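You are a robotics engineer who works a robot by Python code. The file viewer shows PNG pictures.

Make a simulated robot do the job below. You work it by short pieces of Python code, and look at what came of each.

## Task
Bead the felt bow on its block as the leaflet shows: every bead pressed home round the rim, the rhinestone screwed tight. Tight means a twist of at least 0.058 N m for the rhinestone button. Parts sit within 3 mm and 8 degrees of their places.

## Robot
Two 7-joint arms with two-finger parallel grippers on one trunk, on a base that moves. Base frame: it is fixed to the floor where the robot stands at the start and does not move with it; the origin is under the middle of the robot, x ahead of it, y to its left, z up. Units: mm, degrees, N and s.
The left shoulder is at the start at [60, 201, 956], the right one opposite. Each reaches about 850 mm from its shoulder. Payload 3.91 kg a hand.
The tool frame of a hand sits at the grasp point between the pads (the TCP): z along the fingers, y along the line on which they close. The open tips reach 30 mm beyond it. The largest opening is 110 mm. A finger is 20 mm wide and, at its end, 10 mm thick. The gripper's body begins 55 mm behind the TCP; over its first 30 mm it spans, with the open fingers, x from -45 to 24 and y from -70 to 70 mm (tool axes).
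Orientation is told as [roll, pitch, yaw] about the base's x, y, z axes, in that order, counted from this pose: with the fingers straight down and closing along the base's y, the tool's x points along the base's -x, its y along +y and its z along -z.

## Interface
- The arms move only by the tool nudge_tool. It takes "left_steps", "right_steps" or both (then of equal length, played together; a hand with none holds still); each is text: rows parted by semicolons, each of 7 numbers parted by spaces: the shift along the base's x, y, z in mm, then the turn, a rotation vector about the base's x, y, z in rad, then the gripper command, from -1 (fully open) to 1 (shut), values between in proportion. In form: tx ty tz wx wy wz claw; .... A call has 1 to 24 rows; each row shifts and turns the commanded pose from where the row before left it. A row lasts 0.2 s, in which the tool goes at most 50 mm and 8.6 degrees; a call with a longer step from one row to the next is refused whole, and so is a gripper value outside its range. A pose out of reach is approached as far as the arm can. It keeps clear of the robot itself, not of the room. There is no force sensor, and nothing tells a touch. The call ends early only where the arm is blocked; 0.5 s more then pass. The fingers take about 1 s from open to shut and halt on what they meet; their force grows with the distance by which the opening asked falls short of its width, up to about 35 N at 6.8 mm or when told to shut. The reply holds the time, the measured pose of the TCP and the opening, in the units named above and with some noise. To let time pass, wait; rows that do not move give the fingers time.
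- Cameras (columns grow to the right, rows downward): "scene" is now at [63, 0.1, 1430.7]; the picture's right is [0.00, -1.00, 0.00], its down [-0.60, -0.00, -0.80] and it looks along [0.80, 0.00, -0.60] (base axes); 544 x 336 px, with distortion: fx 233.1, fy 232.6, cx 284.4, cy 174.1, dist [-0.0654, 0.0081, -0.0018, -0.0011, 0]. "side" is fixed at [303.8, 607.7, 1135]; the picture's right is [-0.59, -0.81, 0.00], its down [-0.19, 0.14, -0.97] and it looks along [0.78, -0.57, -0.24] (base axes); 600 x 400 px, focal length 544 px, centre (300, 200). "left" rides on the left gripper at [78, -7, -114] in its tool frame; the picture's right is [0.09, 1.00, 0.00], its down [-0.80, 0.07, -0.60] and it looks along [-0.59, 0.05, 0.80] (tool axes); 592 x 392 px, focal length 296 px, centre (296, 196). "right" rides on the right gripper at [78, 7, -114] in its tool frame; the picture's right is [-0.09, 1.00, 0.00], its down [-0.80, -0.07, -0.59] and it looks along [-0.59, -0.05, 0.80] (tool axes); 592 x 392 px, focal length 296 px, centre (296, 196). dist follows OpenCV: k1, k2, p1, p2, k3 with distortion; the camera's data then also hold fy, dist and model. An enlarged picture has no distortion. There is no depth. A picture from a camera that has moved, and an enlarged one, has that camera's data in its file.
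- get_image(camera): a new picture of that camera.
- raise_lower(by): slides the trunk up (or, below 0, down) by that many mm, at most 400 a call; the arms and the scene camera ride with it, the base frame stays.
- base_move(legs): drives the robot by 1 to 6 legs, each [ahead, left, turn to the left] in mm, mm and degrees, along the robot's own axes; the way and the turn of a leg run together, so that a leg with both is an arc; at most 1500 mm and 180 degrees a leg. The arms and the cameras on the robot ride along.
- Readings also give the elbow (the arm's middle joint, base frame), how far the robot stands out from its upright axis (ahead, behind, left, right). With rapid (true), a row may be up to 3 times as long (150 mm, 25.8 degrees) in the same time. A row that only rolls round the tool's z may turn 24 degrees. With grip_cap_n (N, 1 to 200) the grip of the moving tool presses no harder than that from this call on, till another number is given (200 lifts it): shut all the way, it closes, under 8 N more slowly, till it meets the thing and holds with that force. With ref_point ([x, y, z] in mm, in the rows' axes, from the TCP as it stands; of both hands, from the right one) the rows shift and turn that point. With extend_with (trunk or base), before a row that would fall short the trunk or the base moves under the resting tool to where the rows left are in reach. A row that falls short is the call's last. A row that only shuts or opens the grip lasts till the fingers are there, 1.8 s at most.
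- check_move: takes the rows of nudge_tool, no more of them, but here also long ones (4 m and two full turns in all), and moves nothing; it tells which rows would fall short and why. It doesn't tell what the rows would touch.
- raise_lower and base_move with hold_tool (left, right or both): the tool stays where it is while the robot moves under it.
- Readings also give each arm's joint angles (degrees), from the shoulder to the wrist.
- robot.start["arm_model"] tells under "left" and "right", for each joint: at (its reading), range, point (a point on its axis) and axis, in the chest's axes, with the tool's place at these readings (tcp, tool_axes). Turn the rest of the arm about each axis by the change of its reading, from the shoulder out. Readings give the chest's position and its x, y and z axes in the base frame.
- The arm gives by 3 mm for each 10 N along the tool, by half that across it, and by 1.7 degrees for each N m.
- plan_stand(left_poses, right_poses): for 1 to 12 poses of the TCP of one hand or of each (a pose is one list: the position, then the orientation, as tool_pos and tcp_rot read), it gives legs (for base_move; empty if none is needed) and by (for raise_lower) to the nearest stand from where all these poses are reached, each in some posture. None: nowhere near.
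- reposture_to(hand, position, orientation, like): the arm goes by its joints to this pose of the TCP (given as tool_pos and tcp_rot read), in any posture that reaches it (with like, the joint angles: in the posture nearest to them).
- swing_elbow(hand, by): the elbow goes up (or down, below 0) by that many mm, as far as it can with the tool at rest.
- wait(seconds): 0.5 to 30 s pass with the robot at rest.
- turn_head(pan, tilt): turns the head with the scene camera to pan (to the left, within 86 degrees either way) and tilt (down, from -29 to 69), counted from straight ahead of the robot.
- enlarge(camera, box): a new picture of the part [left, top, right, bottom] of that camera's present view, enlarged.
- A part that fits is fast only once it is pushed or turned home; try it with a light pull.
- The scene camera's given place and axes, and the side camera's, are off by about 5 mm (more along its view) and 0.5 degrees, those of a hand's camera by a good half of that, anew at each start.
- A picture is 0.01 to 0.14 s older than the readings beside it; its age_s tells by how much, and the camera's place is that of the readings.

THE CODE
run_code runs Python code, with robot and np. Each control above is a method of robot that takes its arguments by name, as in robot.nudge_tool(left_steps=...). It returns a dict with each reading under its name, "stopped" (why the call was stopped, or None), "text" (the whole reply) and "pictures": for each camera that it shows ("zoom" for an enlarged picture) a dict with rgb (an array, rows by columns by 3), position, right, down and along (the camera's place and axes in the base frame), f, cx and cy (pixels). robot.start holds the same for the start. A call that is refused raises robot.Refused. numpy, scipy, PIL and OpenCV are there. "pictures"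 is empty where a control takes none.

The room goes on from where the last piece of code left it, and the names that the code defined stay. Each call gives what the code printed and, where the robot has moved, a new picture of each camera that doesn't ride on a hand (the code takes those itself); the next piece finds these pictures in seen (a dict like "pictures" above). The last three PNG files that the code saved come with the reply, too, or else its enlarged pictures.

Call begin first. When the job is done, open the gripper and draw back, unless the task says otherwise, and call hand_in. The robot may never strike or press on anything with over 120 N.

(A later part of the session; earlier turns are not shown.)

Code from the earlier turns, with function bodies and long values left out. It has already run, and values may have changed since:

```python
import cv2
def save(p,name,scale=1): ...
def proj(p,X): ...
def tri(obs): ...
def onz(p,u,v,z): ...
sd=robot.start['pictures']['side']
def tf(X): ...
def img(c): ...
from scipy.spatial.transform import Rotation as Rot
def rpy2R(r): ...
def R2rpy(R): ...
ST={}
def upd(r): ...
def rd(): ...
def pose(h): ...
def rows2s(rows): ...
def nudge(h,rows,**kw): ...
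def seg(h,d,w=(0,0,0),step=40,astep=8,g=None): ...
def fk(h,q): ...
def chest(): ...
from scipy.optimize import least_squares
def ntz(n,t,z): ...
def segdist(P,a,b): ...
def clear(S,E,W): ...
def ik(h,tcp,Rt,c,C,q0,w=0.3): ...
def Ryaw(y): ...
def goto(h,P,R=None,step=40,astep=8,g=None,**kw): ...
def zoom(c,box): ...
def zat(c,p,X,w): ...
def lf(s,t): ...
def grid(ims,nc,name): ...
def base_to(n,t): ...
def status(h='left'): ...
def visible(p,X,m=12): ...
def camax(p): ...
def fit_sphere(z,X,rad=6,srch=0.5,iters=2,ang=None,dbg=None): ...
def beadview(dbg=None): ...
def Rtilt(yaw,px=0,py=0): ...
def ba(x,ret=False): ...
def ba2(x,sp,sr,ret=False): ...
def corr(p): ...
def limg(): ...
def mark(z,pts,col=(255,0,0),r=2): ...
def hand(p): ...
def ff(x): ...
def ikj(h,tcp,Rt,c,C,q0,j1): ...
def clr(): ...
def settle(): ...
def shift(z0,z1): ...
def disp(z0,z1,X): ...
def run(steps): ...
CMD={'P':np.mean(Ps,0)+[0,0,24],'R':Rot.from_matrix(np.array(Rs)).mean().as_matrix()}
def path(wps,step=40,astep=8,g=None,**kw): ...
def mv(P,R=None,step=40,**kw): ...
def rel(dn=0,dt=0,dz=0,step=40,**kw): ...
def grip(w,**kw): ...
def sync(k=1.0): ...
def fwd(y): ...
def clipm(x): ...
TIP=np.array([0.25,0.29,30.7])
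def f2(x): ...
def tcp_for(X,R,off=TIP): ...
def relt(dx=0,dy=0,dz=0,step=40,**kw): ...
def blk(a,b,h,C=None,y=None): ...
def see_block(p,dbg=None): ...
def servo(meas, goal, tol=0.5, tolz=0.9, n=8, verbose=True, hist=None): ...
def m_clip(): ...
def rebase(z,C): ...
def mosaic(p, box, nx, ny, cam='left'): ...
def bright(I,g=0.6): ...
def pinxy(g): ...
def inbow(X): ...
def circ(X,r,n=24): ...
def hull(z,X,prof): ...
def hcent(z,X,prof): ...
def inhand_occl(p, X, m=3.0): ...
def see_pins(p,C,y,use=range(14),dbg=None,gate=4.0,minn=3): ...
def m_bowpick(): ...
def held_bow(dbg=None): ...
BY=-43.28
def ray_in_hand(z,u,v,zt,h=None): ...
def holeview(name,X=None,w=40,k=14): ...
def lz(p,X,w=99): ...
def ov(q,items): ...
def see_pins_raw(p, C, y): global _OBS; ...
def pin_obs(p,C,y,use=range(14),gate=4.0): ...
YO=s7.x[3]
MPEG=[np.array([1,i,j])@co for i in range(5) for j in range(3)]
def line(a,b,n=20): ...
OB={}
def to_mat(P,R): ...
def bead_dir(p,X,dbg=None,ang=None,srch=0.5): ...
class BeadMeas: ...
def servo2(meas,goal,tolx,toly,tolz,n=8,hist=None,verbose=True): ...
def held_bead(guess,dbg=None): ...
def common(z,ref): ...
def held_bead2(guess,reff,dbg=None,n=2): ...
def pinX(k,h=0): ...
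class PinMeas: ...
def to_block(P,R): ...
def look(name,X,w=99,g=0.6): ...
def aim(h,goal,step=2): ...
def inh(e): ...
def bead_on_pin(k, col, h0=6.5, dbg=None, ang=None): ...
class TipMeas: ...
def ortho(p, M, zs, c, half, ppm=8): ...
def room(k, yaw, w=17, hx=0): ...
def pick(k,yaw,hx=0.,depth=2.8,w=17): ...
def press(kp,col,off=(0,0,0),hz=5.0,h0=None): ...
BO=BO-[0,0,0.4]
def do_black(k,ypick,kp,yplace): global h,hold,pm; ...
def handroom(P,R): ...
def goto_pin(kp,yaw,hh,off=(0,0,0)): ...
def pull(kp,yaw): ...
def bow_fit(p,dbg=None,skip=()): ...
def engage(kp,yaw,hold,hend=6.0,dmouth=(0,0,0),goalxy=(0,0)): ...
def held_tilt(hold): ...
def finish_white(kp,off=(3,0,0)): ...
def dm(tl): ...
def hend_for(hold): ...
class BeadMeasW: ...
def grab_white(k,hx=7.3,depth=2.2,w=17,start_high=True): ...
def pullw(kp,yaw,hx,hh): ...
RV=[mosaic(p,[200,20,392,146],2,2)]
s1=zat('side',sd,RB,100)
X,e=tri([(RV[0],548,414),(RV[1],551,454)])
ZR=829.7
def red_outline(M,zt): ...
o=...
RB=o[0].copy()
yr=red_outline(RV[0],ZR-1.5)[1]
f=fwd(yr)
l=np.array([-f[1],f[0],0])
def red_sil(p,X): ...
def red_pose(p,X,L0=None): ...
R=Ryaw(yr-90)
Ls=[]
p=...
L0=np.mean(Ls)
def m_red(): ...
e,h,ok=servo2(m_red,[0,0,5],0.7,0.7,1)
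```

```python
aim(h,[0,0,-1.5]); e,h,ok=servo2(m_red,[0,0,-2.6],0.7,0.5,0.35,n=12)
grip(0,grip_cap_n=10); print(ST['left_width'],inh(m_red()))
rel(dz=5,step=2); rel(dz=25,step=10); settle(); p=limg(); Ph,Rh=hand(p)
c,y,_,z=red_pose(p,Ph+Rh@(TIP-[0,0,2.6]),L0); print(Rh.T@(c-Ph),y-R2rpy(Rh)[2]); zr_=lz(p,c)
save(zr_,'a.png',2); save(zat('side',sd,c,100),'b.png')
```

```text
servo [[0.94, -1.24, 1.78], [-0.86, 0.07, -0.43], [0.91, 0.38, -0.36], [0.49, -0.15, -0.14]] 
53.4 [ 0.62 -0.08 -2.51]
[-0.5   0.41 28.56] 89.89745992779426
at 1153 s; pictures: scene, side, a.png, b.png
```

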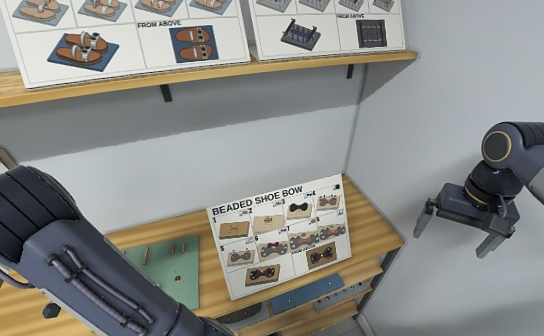

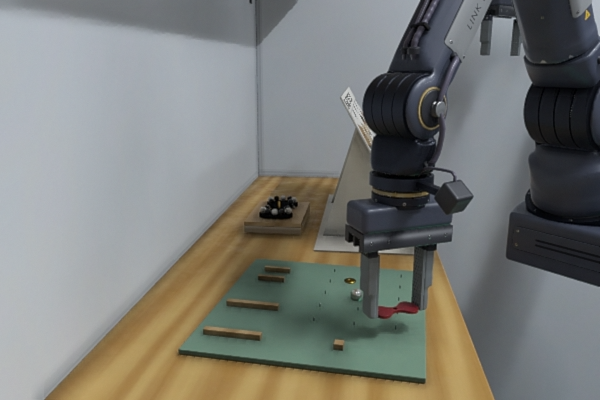

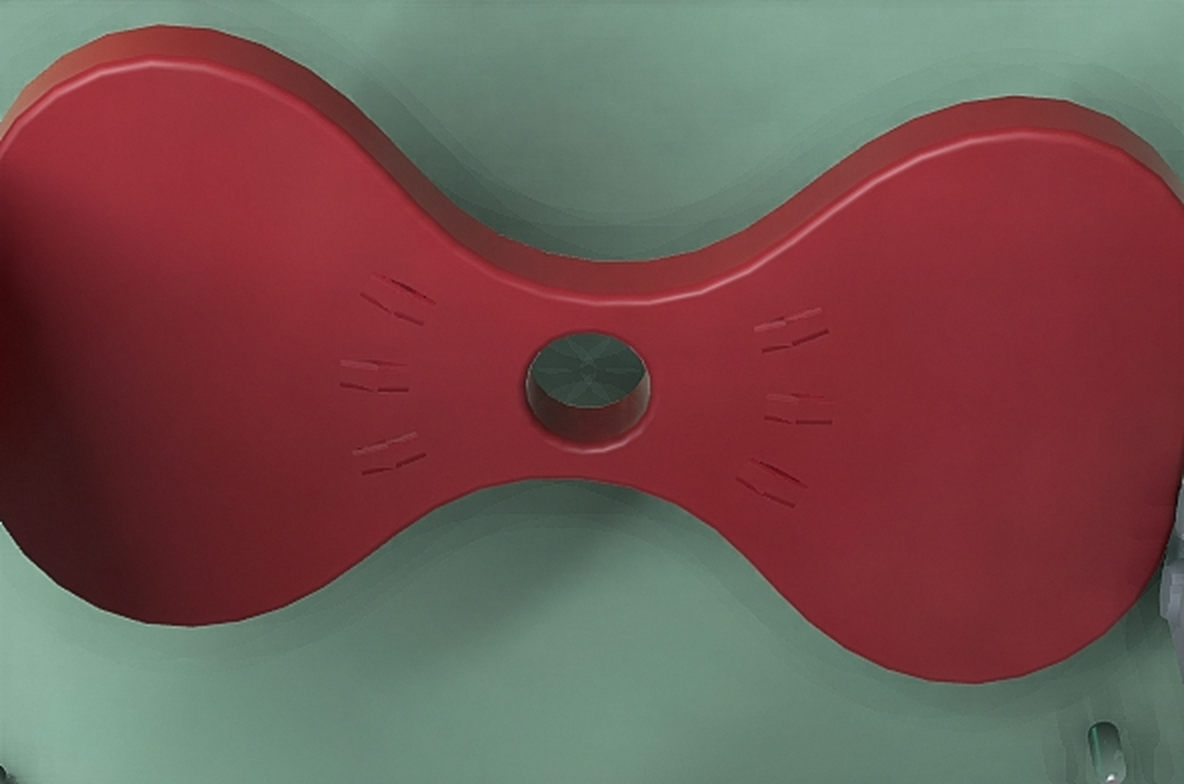

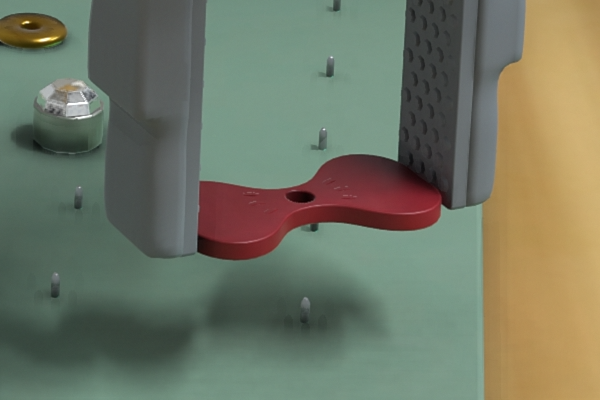

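```python
HR=ray_in_hand(zr_,294,195,28.3)+[0,0,3.0]; print(HR)
YR=BY+90+0.1; R=Ryaw(YR); SX=blk(0,0,13.1,BO,YO)
p=to_block(tcp_for(SX+[0,0,9]+9*fwd(YR),R,HR),R); status(); p=limg(); C,y,used,rms=bow_fit(p); print(tf(C),y,used,rms); zq=lz(p,SX); Cq,yq=C,y; save(zq,'a.png',2); save(p,'b.png',1)
```

```text
[-0.29  0.29 31.3 ]
left ntz [ 823.55 -880.23  904.7 ] rpy [0.1, -0.4, 46.8] w 53.4 q [14.0, 45.7, -6.3, 71.3, -17.4, 57.7, 36.0] elb [ 607.11 -724.75 1276.5 ] {'leaf': 59, 'shelf': 100, 'wall': 85}
[ 814.73 -880.87  851.42] -42.988756311148336 [10, 3, 8, 1] 0.042186684476998325
at 1159 s; pictures: scene, side, a.png, b.png
```

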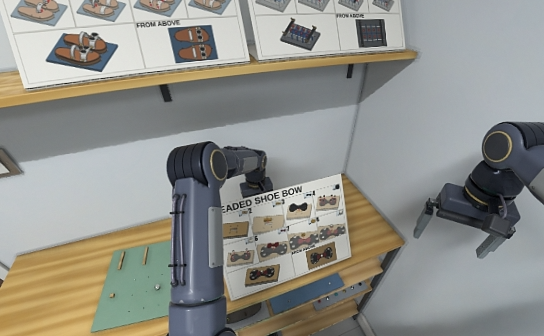

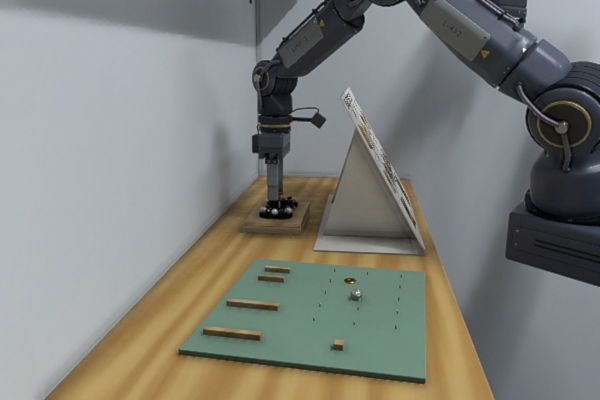

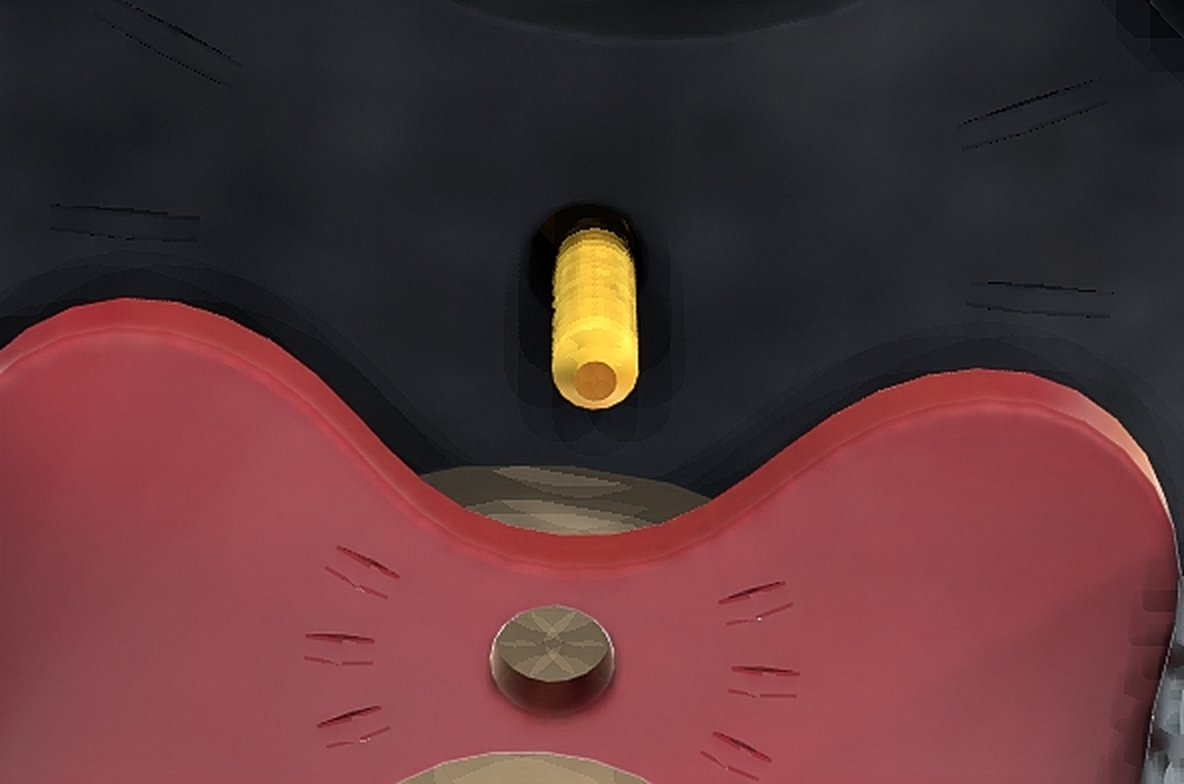

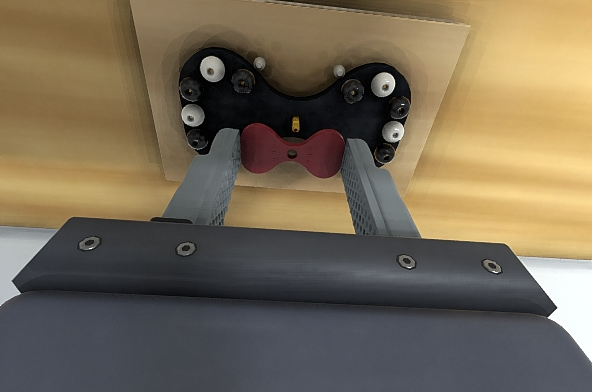

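```python
def tobow(z,C,y):
    # picture data re-expressed so that the bow is at BO, YO
    Rz=Rot.from_euler('z',YO-y,degrees=True).as_matrix(); q=dict(z); q['position']=BO+Rz@(np.array(z['position'])-C)
    for k in('right','down','along'): q[k]=Rz@np.array(z[k])
    return q
SQ=[tobow(zq,Cq,yq)]
mv(CMD['P']+36*fwd(YR)+[0,0,8],step=15); settle(); p=limg(); C,y,used,rms=bow_fit(p); print(used,rms,handroom(CMD['P'],CMD['R'])); z=lz(p,SX); SQ.append(tobow(z,C,y)); save(z,'a.png',2)
print(proj(SQ[1],blk(0,0,13.1,BO,YO))*2)
```

```text
[10, 3, 5, 12] 0.189092511854906 (71, 47)
[583.73 403.92]
at 1161 s; pictures: scene, side, a.png
```

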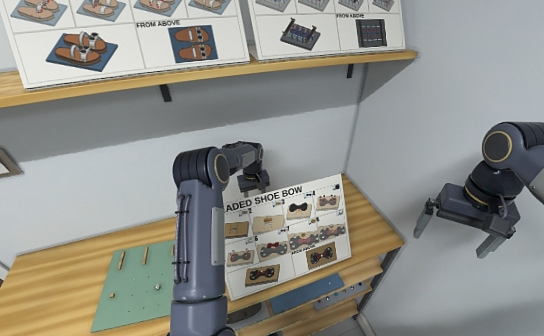

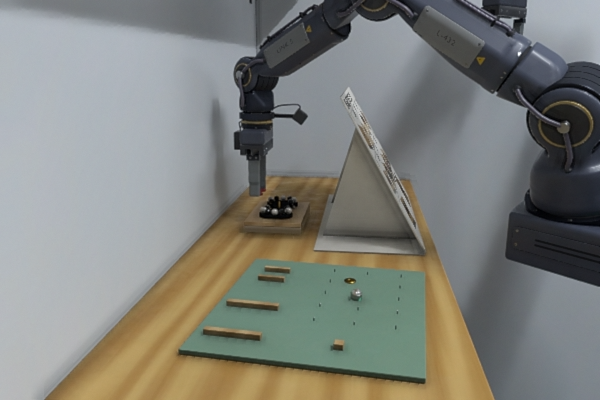

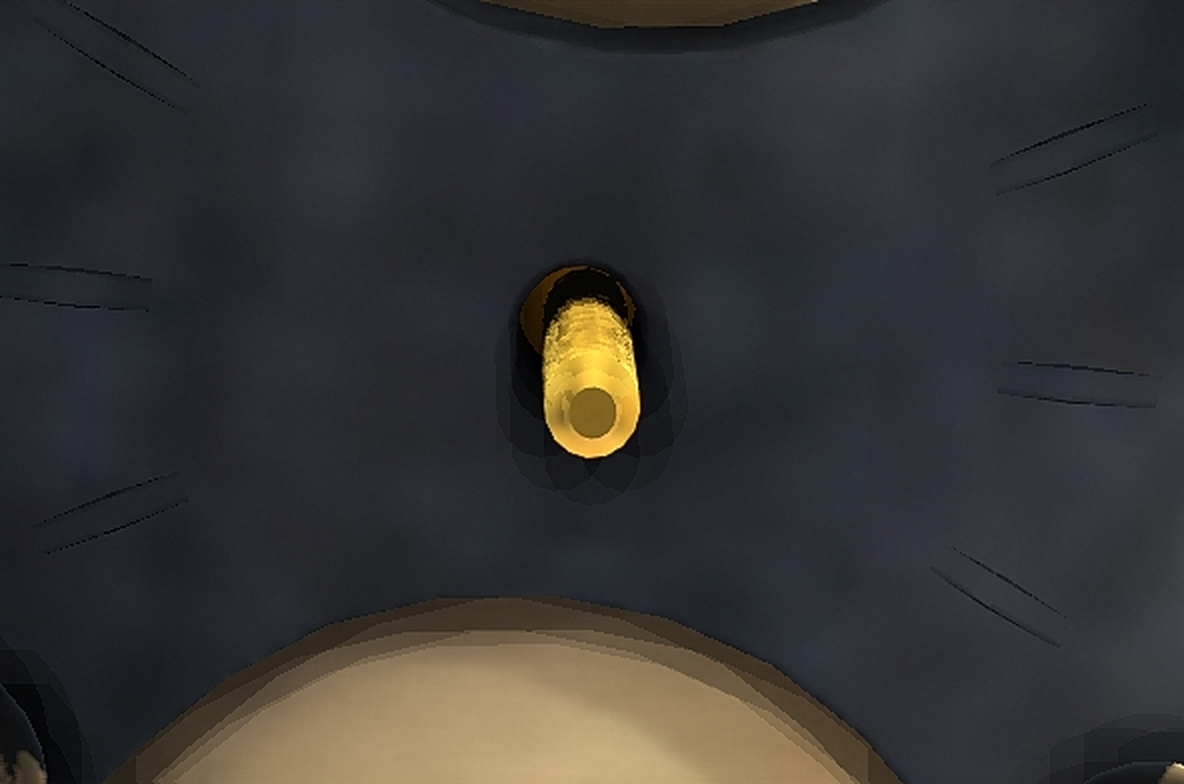

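```python
X,e=tri([(SQ[0],297.5,190.5),(SQ[1],296.3,206)]); d=X-BO; f=fwd(YO); SB=np.array([d@f,d@np.array([-f[1],f[0],0]),d[2]]); print(SB,e)
class StudMeas:
    # held point relative to the stud's axis; height over the felt
    def __init__(s,hold): s.hold=np.array(hold,float); s.log=[]
    def __call__(s):
        p=limg(); Ph,Rh=hand(p); C,y,used,rms=bow_fit(p); s.log.append((used,round(rms,2))); s.p=p; s.C,s.y=C,y; s.dyaw=R2rpy(Rh)[2]-y
        return Ph+Rh@s.hold-blk(SB[0],SB[1],0,C,y)
mv(tcp_for(SX+[0,0,8],R,HR),Ryaw(-43.15+90.1),step=15); settle(); sm=StudMeas(HR)
e,h,ok=servo2(sm,[0,0,SB[2]+4.5],0.8,0.8,1.2); e,h,ok=servo2(sm,[0,0,SB[2]+1.5],0.5,0.5,0.8,hist=h); print(sm.log[-1],sm.dyaw); ims=look(None,SX,g=0.8)
aim(h,[0,0,SB[2]-3.5]); print(inh(sm())); ims+=look(None,SX,g=0.8); grid(ims,2,'a.png')
```

```text
[-0.42  0.48 12.05] [0.007035923774626043, 0.007035923774889241]
  servo [[1.08, -2.15, 4.74], [-0.33, 0.97, 0.13], [-0.3, 0.94, 1.25], [-0.28, 0.96, 1.19], [0.05, -0.07, 0.21]] 
  servo [[0.06, -0.07, 3.21], [-0.41, -0.46, -0.93], [-0.76, 0.24, 0.29], [0.54, -0.22, 0.35], [-0.41, -0.63, 0.36], [0.16, 0.68, 0.4], [-0.42, -0.71, -0.58], [0.15, 0.57, -0.49]] NOT CONVERGED
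([10, 8, 1], 0.05) 89.8377867906701
[0.18 0.28 8.29]
at 1175 s; pictures: scene, side, a.png
```

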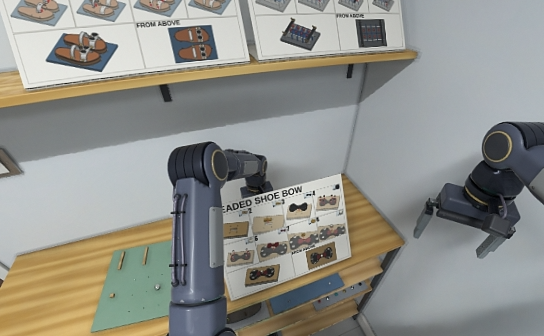

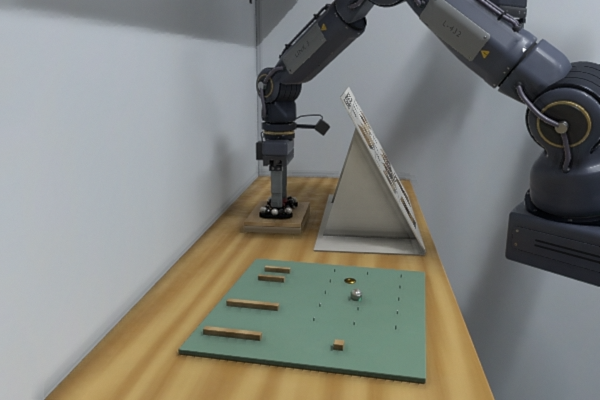

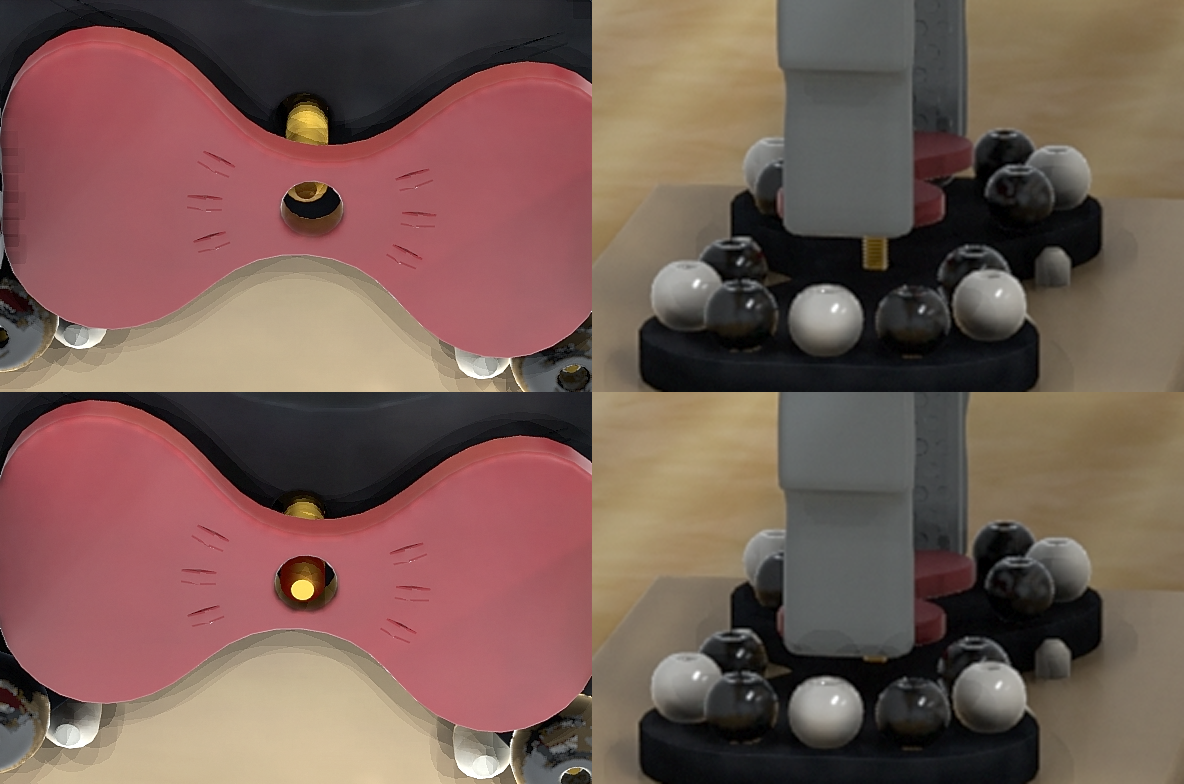

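```python
for g in (3,0.5,-1,-2.3): aim(h,[0,0,g]); print(g,inh(sm()),sm.log[-1],round(sm.dyaw,2))
aim(h,[0,0,-0.8]); grip(59); rel(dz=16,step=4); rel(dz=18,step=8); settle()
p=limg(); C,y,used,rms=bow_fit(p); c,yy,_,z=red_pose(p,C+[0,0,2.5]); print(tf(C),y,used,rms,'red',tf(c-C),yy); save(lz(p,C,260),'a.png',2); save(zat('side',sd,BO,100),'b.png',1.5)
```

```text
3 [0.2  0.02 2.46] ([10, 8, 1], 0.07) 89.84
0.5 [ 0.15 -0.14  0.2 ] ([10, 8, 1], 0.08) 89.83
-1 [ 0.19 -0.29 -0.52] ([10, 8, 1], 0.06) 89.84
-2.3 [ 0.19 -0.27 -0.55] ([10, 8, 1], 0.1) 89.82
[ 815.   -879.95  850.63] -42.94569130005956 [10, 8, 1] 0.05665974142871768 red [0.29 0.2  2.5 ] -43.05465980944402
at 1183 s; pictures: scene, side, a.png, b.png
```

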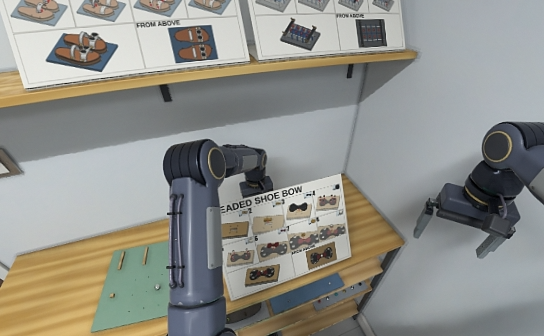

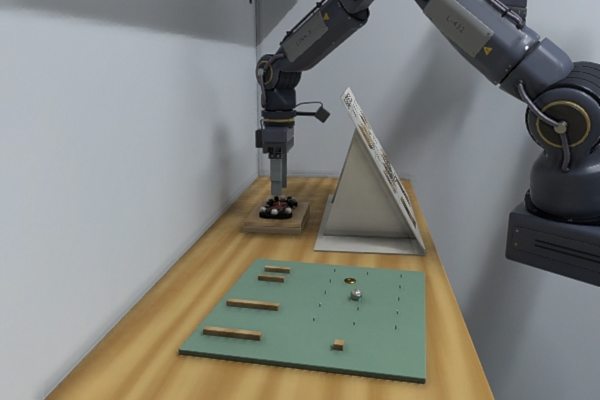

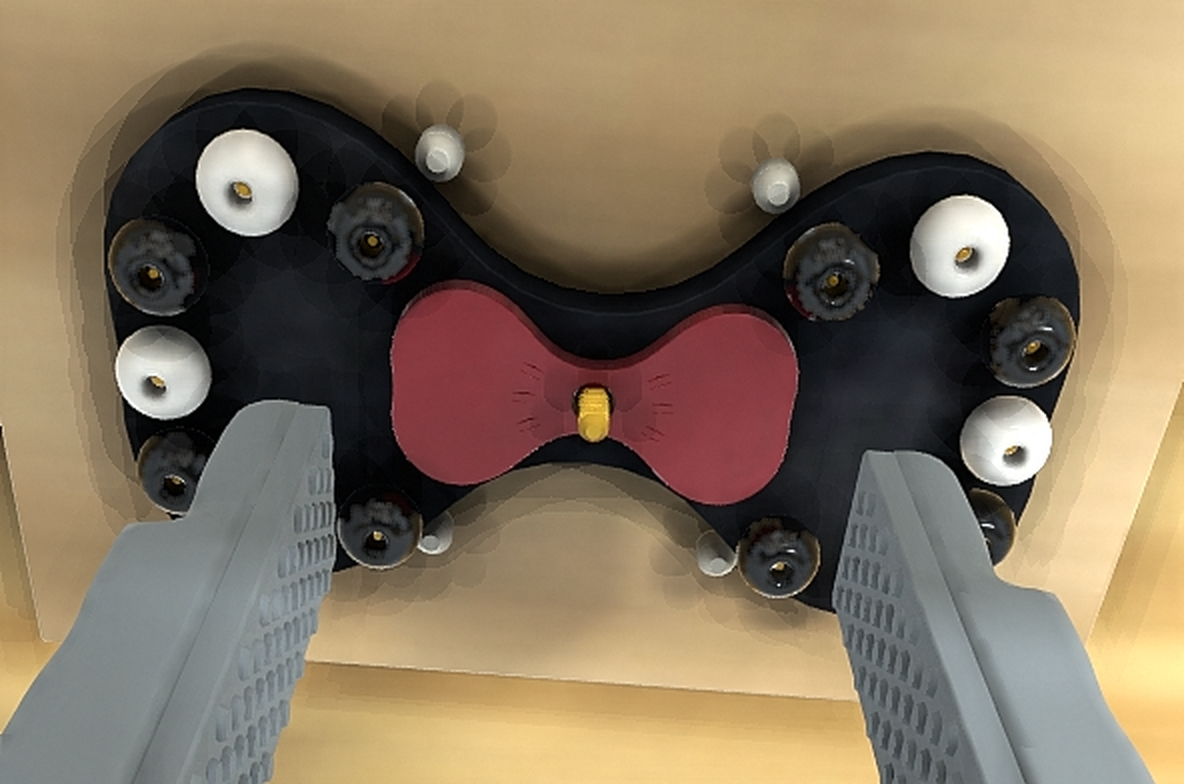

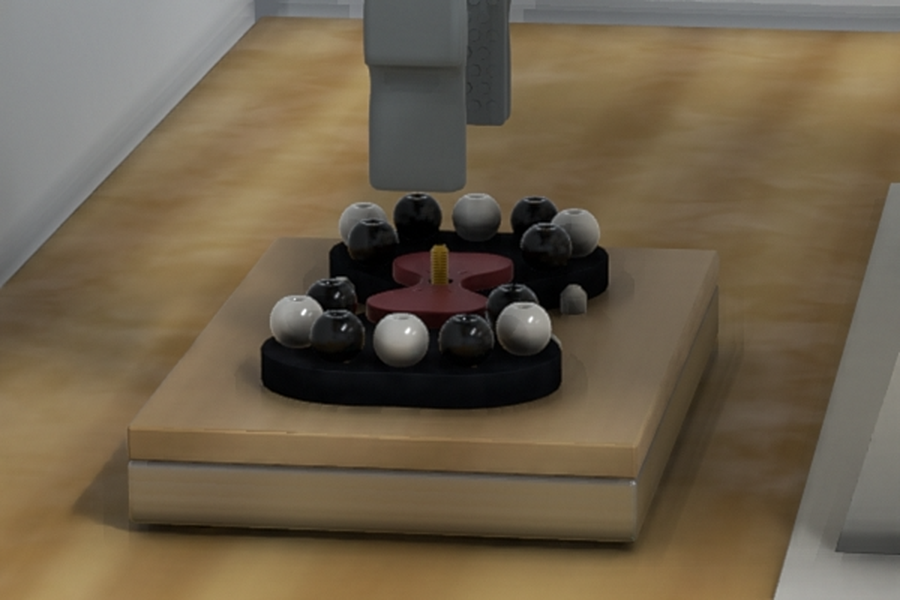

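```python
grip(30); WA=ntz(662.7,-560.1,828.5); RH=ntz(652.3,-499.8,835); R=Ryaw(10)
p=to_mat(WA+[0,0,62]+30*fwd(10),R); status(); WV=[lz(p,WA)]
mv(WA+[0,0,50]-18*fwd(10)); settle(); p=sync(0.6); WV.append(lz(p,WA)); s1=zat('side',sd,WA,50)
mv(RH+[0,0,66]+40*fwd(10)); settle(); p=sync(0.6); HV=[lz(p,RH)]
mv(RH+[0,0,52]-22*fwd(10)); settle(); p=sync(0.6); HV.append(lz(p,RH)); 
mv(RH+[0,0,90]-22*fwd(10)); s2_=zat('side',sd,RH,50); s1=zat('side',sd,WA,50)
grid([w['rgb'] for w in WV+HV],2,'a.png'); grid([s1['rgb'],s2_['rgb']],2,'b.png'); print(s1['f']/np.linalg.norm(WA-sd['position']),s2_['f']/np.linalg.norm(RH-sd['position']))
```

```text
left ntz [ 685.88 -578.94  891.  ] rpy [0.0, 0.1, 9.9] w 34.6 q [53.0, 15.6, -2.8, 115.7, -19.3, 33.4, -32.1] elb [ 513.76 -563.67 1356.73] {'leaf': 67, 'shelf': 144, 'wall': 220}
8.063693512158782 8.516849906849203
at 1197 s; pictures: scene, side, a.png, b.png
```

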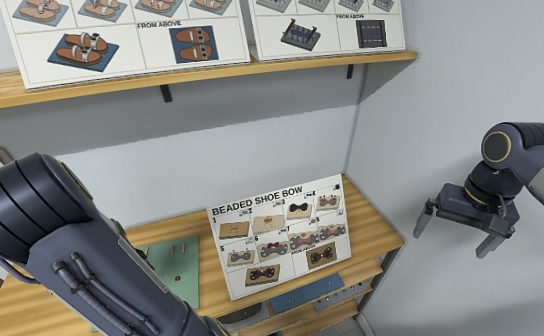

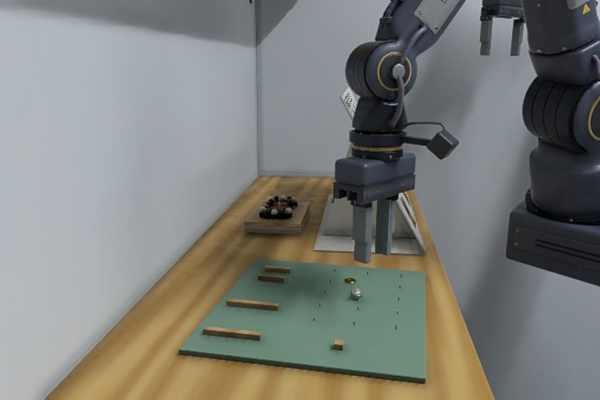

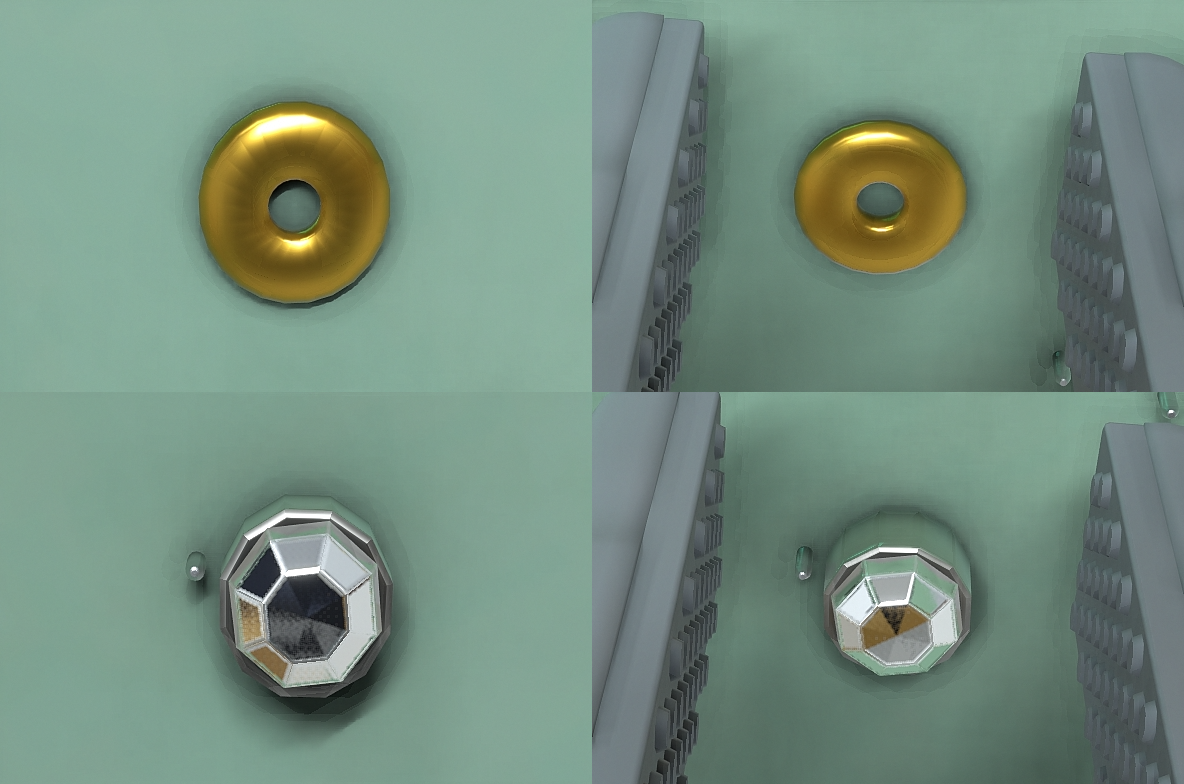

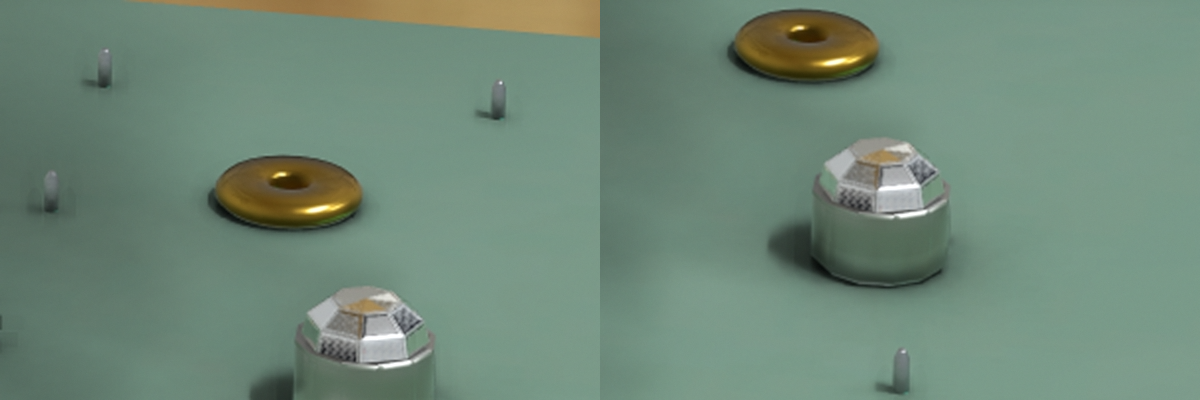

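```python
def wash_pose(p,X,r0=None,arcs=False):
    z=lz(p,X); I=cv2.GaussianBlur(z['rgb'],(0,0),0.7).astype(float); m=((I[...,0]>1.45*I[...,2])&(I[...,0]-I[...,2]>18)&(I[...,1]>1.3*I[...,2])); m=cv2.morphologyEx(m.astype('uint8'),cv2.MORPH_OPEN,np.ones((3,3)))
    c=max(cv2.findContours(m,cv2.RETR_EXTERNAL,cv2.CHAIN_APPROX_NONE)[0],key=cv2.contourArea)[:,0]+0.5
    o=p['position']; D=((c[:,0]-z['cx'])/z['f'])[:,None]*z['right']+((c[:,1]-z['cy'])/z['f'])[:,None]*z['down']+z['along']; P=o+D*((X[2]-o[2])/D[:,2])[:,None]
    s=least_squares(lambda x:np.linalg.norm(P[:,:2]-x[:2],axis=1)-x[2],np.r_[P[:,:2].mean(0),9],loss='cauchy',f_scale=0.12); cen=np.r_[s.x[:2],X[2]]
    if r0 is not None: cen=o+(cen-o)*r0/s.x[2]
    return cen,s.x[2],float(np.median(np.abs(s.fun))),z
WA[2]=828.3; R=Ryaw(10); f=fwd(10); l=np.array([-f[1],f[0],0]); print([np.round([(m-WA)@f,(m-WA)@l],1).tolist() for m in MPEG if np.linalg.norm((m-WA)[:2])<45])
grip(24); mv(tcp_for(WA+[0,0,40],R)); sync(); mv(tcp_for(WA+[0,0,13],R),step=12); settle(); sync(0.6)
rs=[]
for i in range(4):
    rel(dz=(-1)**i*2,step=3); settle(); p=limg(); dz=hand(p)[0][2]-pose('left')[0][2]; o=wash_pose(p,WA+[0,0,0.7*dz]); rs.append(o[1]); print(tf(o[0]),o[1:3])
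RW=np.mean(rs)
def m_wash():
    p=limg(); Ph,Rh=hand(p); c,r_,e_,z=wash_pose(p,WA,RW); m_wash.z=z; return Ph+Rh@TIP-c
e,h,ok=servo2(m_wash,[0,0,6],0.7,0.7,1)
for g in (2,0,-1.5,-3,-4): aim(h,[0,0,g]); print(g,inh(m_wash()))
grid([m_wash.z['rgb'],look(None,WA,g=0.8)[1]],2,'a.png')
```

```text
[[-1.4, -39.8], [41.0, -13.6], [-23.3, -4.0], [19.1, 22.2]]
[ 664.42 -560.12  829.25] (np.float64(8.986456206869258), 0.03542625692201451)
[ 663.03 -560.39  828.39] (np.float64(8.943860668134104), 0.03197543346880671)
[ 662.56 -560.21  828.97] (np.float64(8.975415341556829), 0.03642714637456468)
[ 662.27 -559.35  827.2 ] (np.float64(8.97188912473034), 0.03408232806888378)
  servo [[-2.77, -0.11, 6.58], [0.59, 0.62, 0.34]] 
2 [0.13 0.25 1.9 ]
0 [-0.07 -0.02  0.08]
-1.5 [ 0.83  0.04 -1.42]
-3 [ 0.73  0.36 -1.49]
-4 [ 0.71  0.36 -1.53]
at 1216 s; pictures: scene, side, a.png
```

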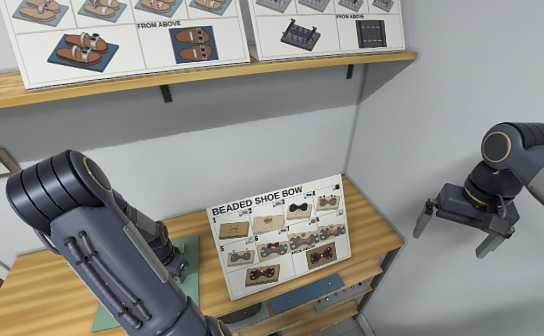

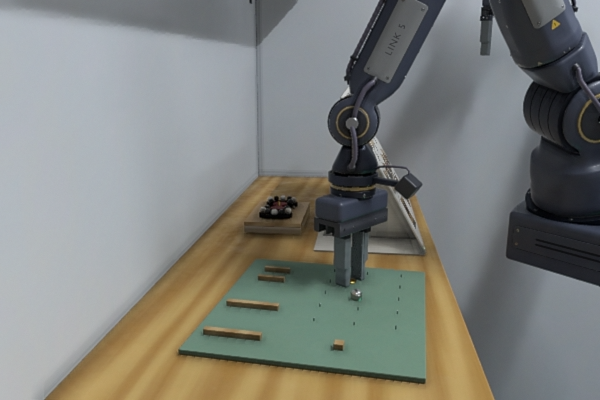

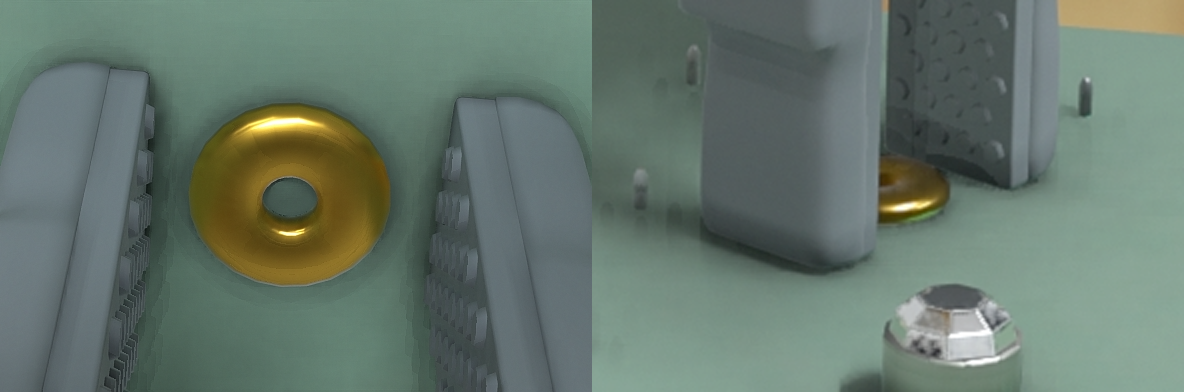

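```python
aim(h,[0,0,0.5]); print(inh(m_wash())); aim(h,[0,0,-1.7]); print(inh(m_wash()))
grip(0,grip_cap_n=8); print(ST['left_width'],inh(m_wash()))
rel(dz=4,step=1.5); rel(dz=26,step=10); settle(); p=limg(); Ph,Rh=hand(p)
c,r_,e_,z=wash_pose(p,Ph+Rh@(TIP-[0,0,1.4])); HW=Rh.T@(c-Ph); print(HW,r_,e_,ST['left_width']); zw=z
grid([z['rgb'],look(None,c,g=0.8)[1]],2,'a.png')
```

```text
[0.44 0.77 0.26]
[-0.24 -0.16 -1.56]
17.5 [-0.51  0.05 -3.16]
[-0.21  0.25 29.3 ] 9.042772731124412 0.1294983723148384 17.5
at 1222 s; pictures: scene, side, a.png
```

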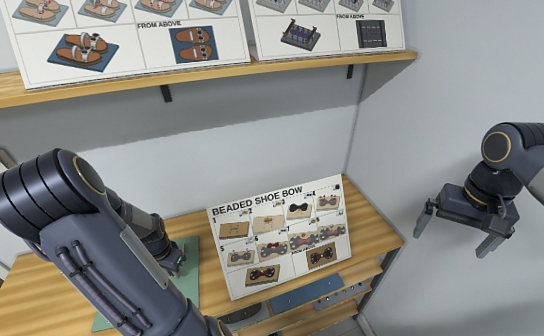

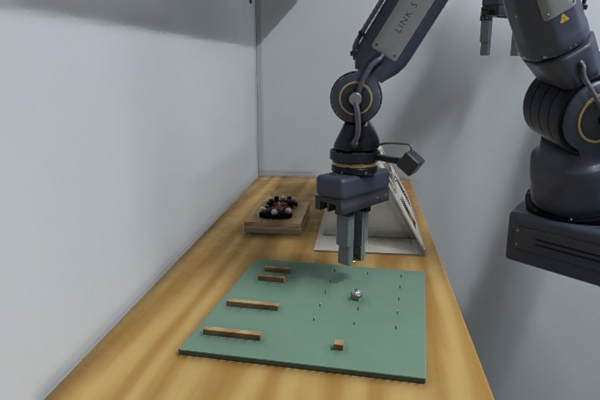

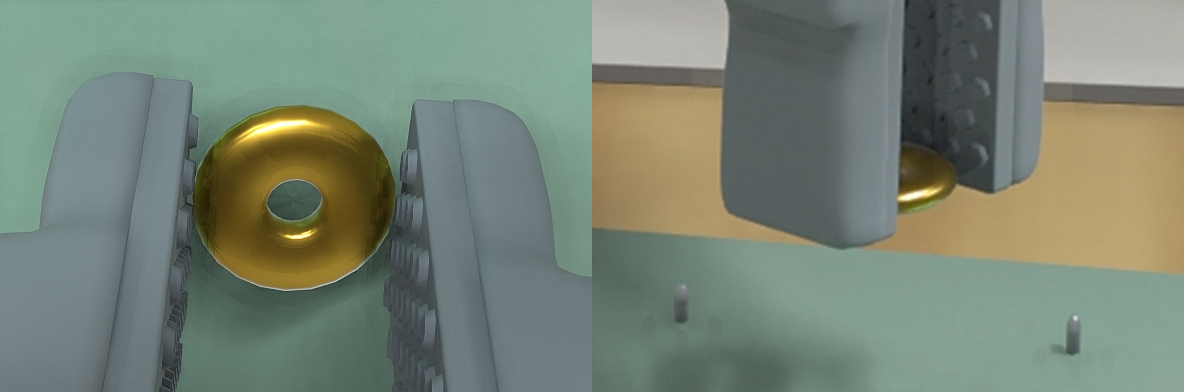

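```python
HW=ray_in_hand(zw,294.5,201,29.3)+[0,0,1.4]; print(HW); R=Ryaw(-43.2); SX=blk(SB[0],SB[1],SB[2],BO,YO)
p=to_block(tcp_for(SX+[0,0,12]+10*fwd(YO),R,HW),R); status(); p=limg(); C,y,used,rms=bow_fit(p); print(used,rms,y); z=lz(p,SX); I0=mark(z,[blk(*SB,C,y)],r=11,col=(0,0,255))
sm=StudMeas(HW); mv(tcp_for(SX+[0,0,7],R,HW),step=8); settle()
e,h,ok=servo2(sm,[0,0,SB[2]+4.5],0.8,0.8,1.2); e,h,ok=servo2(sm,[0,0,SB[2]+1.5],0.45,0.45,0.8,hist=h,n=10); print(sm.log[-1])
grid([I0,I0]+look(None,SX,g=0.8),2,'a.png')
```

```text
[-0.25  0.32 30.7 ]
left ntz [ 815.28 -889.25  907.3 ] rpy [0.0, -0.4, -43.0] w 17.5 q [25.4, 46.1, 15.3, 71.9, -34.4, 61.7, -43.2] elb [ 627.42 -683.89 1260.28] {'leaf': 58, 'shelf': 94, 'wall': 90}
[10, 5, 1] 0.037253872529789685 -42.87283202960533
  servo [[-1.78, 0.44, 3.66], [0.48, 0.25, -0.37]] 
  servo [[0.48, 0.25, 2.63], [1.45, 0.65, -0.36], [0.52, 0.36, -0.31], [-0.41, 0.06, -0.28]] 
([3, 5, 1], 0.06)
at 1232 s; pictures: scene, side, a.png
```

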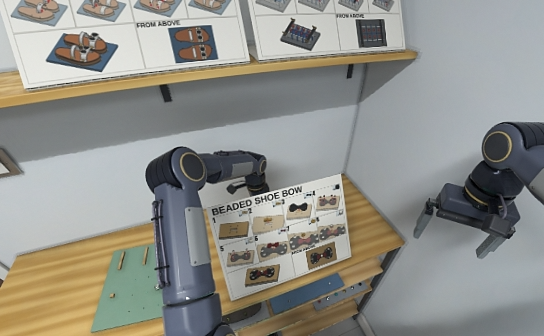

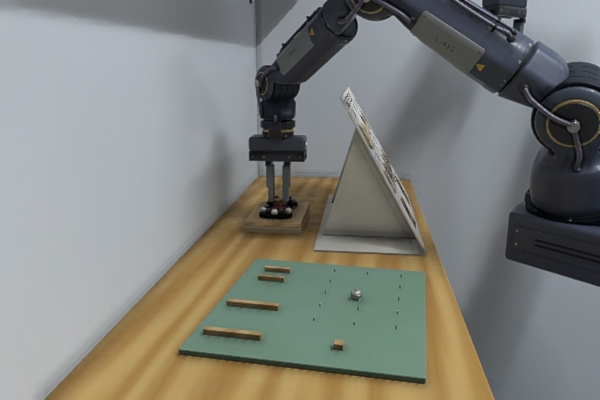

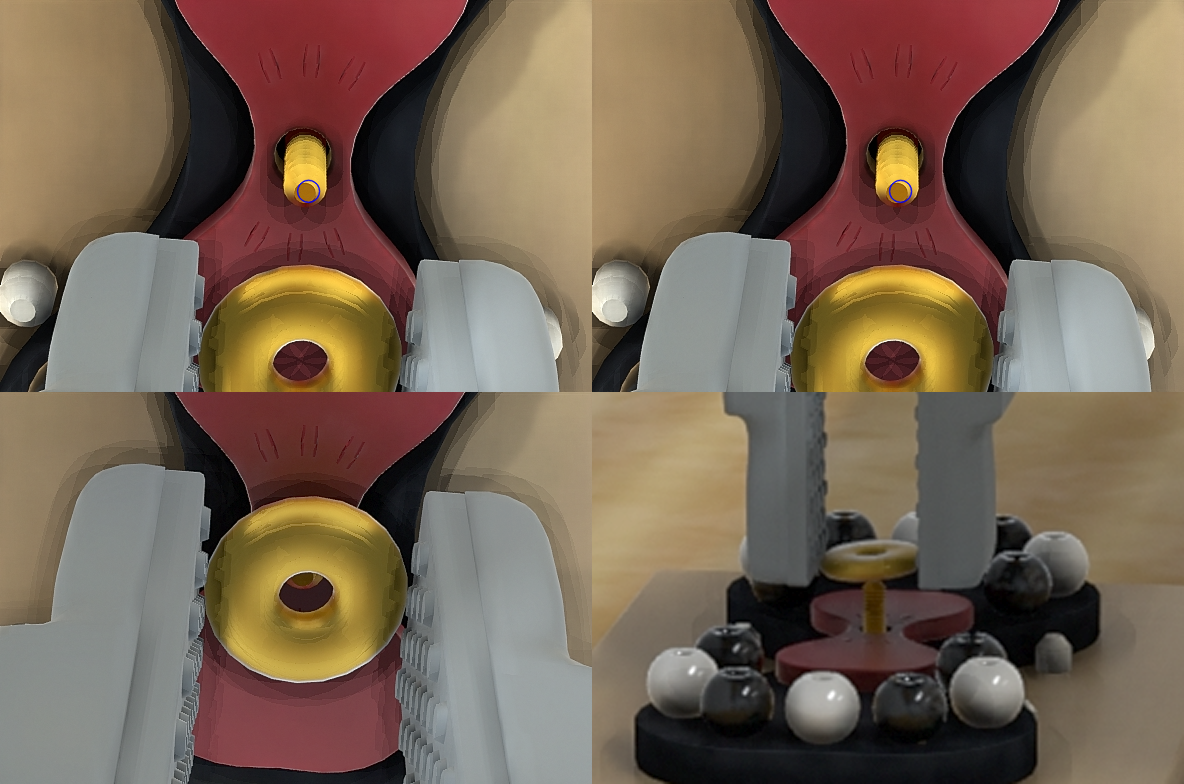

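```python
import inspect
status()
e=sm(); print(e, inh(e))
grid(look(None,SX,g=0.8),2,'a.png')
```

```text
left ntz [ 815.85 -879.72  895.  ] rpy [0.0, -0.4, -43.0] w 17.5 q [26.6, 46.3, 14.9, 73.4, -34.7, 59.7, -43.7] elb [ 629.5  -679.78 1257.78] {'leaf': 52, 'shelf': 94, 'wall': 90}
[ 0.34 -0.24 13.27] [-0.41  0.06 13.27]
at 1232 s; pictures: a.png
```

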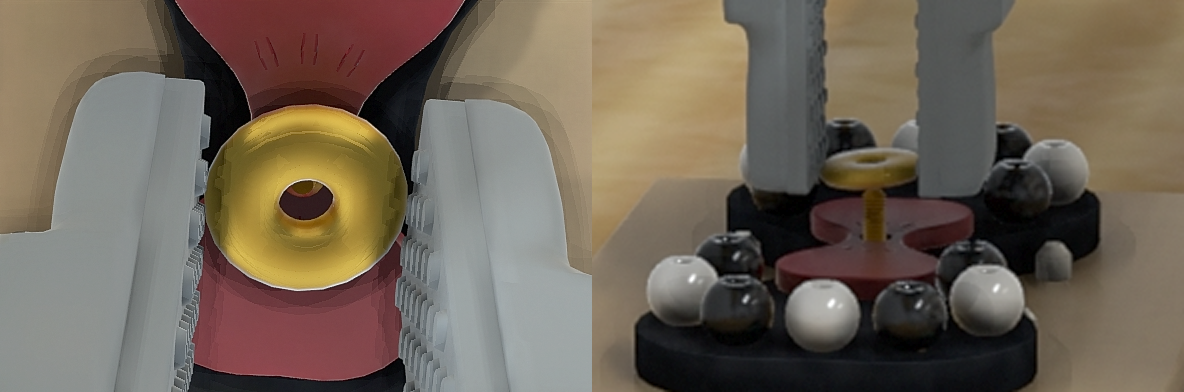

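```python
aim(h,[0,0,SB[2]-3.5])
e=sm(); print(inh(e)); h.append(e-CMD['P']); status()
grid(look(None,SX,g=0.8),2,'a.png')
```

```text
[ 0.32 -0.16  7.26]
left ntz [ 815.35 -878.14  889.8 ] rpy [0.0, -0.5, -43.0] w 17.5 q [26.8, 46.7, 14.7, 73.7, -34.8, 58.9, -43.6] elb [ 630.77 -680.08 1255.63] {'leaf': 49, 'shelf': 95, 'wall': 91}
at 1233 s; pictures: scene, side, a.png
```

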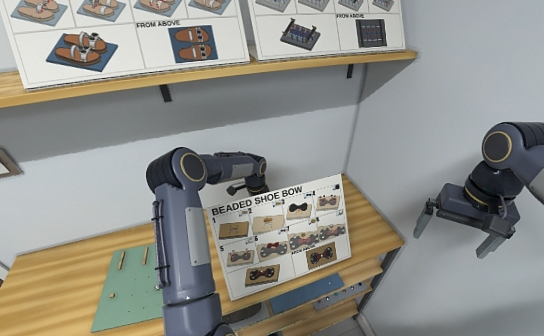

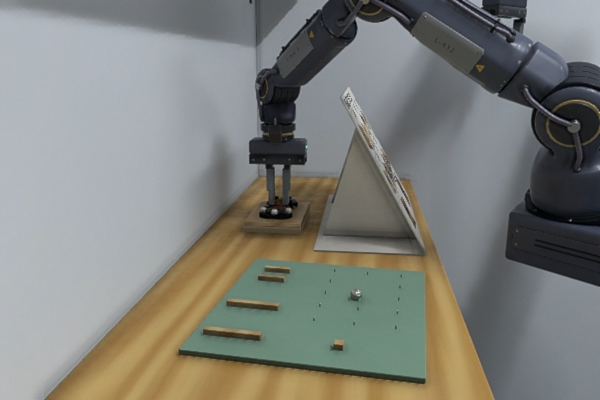

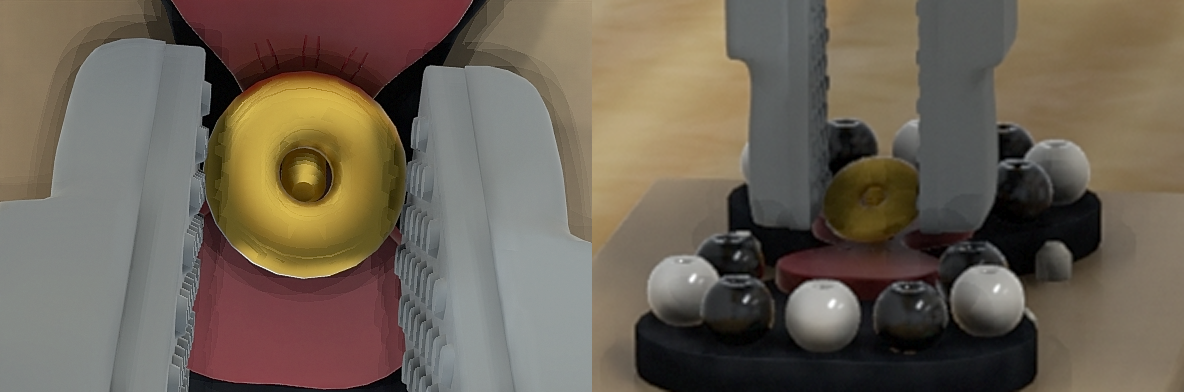

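```python
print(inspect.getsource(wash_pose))
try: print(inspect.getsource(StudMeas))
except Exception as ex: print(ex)
print(HW,SX,tf(SX))
p=limg(); z=lz(p,SX,99); s1=zat('side',sd,SX,100)
a=cv2.resize(z['rgb'][60:290,130:480],(1050,690),interpolation=cv2.INTER_CUBIC)
print(s1['rgb'].shape)
b=cv2.resize(s1['rgb'][150:250,230:380],(1050,690),interpolation=cv2.INTER_CUBIC)
from PIL import Image
Image.fromarray(np.hstack([bright(a,0.7),bright(b,0.55)])).save('a.png')
```

```text
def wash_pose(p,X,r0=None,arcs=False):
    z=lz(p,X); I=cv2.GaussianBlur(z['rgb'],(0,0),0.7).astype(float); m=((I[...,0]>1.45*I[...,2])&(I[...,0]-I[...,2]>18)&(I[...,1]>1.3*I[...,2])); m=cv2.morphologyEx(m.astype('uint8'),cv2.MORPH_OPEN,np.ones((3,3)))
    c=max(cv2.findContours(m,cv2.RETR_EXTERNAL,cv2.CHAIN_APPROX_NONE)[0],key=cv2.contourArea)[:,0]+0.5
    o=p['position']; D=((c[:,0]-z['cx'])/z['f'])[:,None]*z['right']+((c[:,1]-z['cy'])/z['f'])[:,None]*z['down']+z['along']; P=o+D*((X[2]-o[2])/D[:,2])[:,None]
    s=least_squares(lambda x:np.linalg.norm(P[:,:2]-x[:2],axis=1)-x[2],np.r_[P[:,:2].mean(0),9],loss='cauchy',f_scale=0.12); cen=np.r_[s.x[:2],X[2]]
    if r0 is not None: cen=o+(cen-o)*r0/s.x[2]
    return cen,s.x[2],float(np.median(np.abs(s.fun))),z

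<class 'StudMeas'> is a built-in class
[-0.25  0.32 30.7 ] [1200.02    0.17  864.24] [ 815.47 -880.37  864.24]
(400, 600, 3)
at 1233 s; pictures: none, as the robot has not moved
```

```python
print(a.shape,b.shape)
grid([bright(a,0.7),bright(b,0.55)],2,'b.png')
```

```text
(690, 1050, 3) (690, 1050, 3)
at 1233 s; pictures: none, as the robot has not moved
```

```python
grid([bright(a,0.7)],1,'a.png'); grid([bright(b,0.55)],1,'b.png')
```

```text
at 1233 s; pictures: a.png, b.png
```

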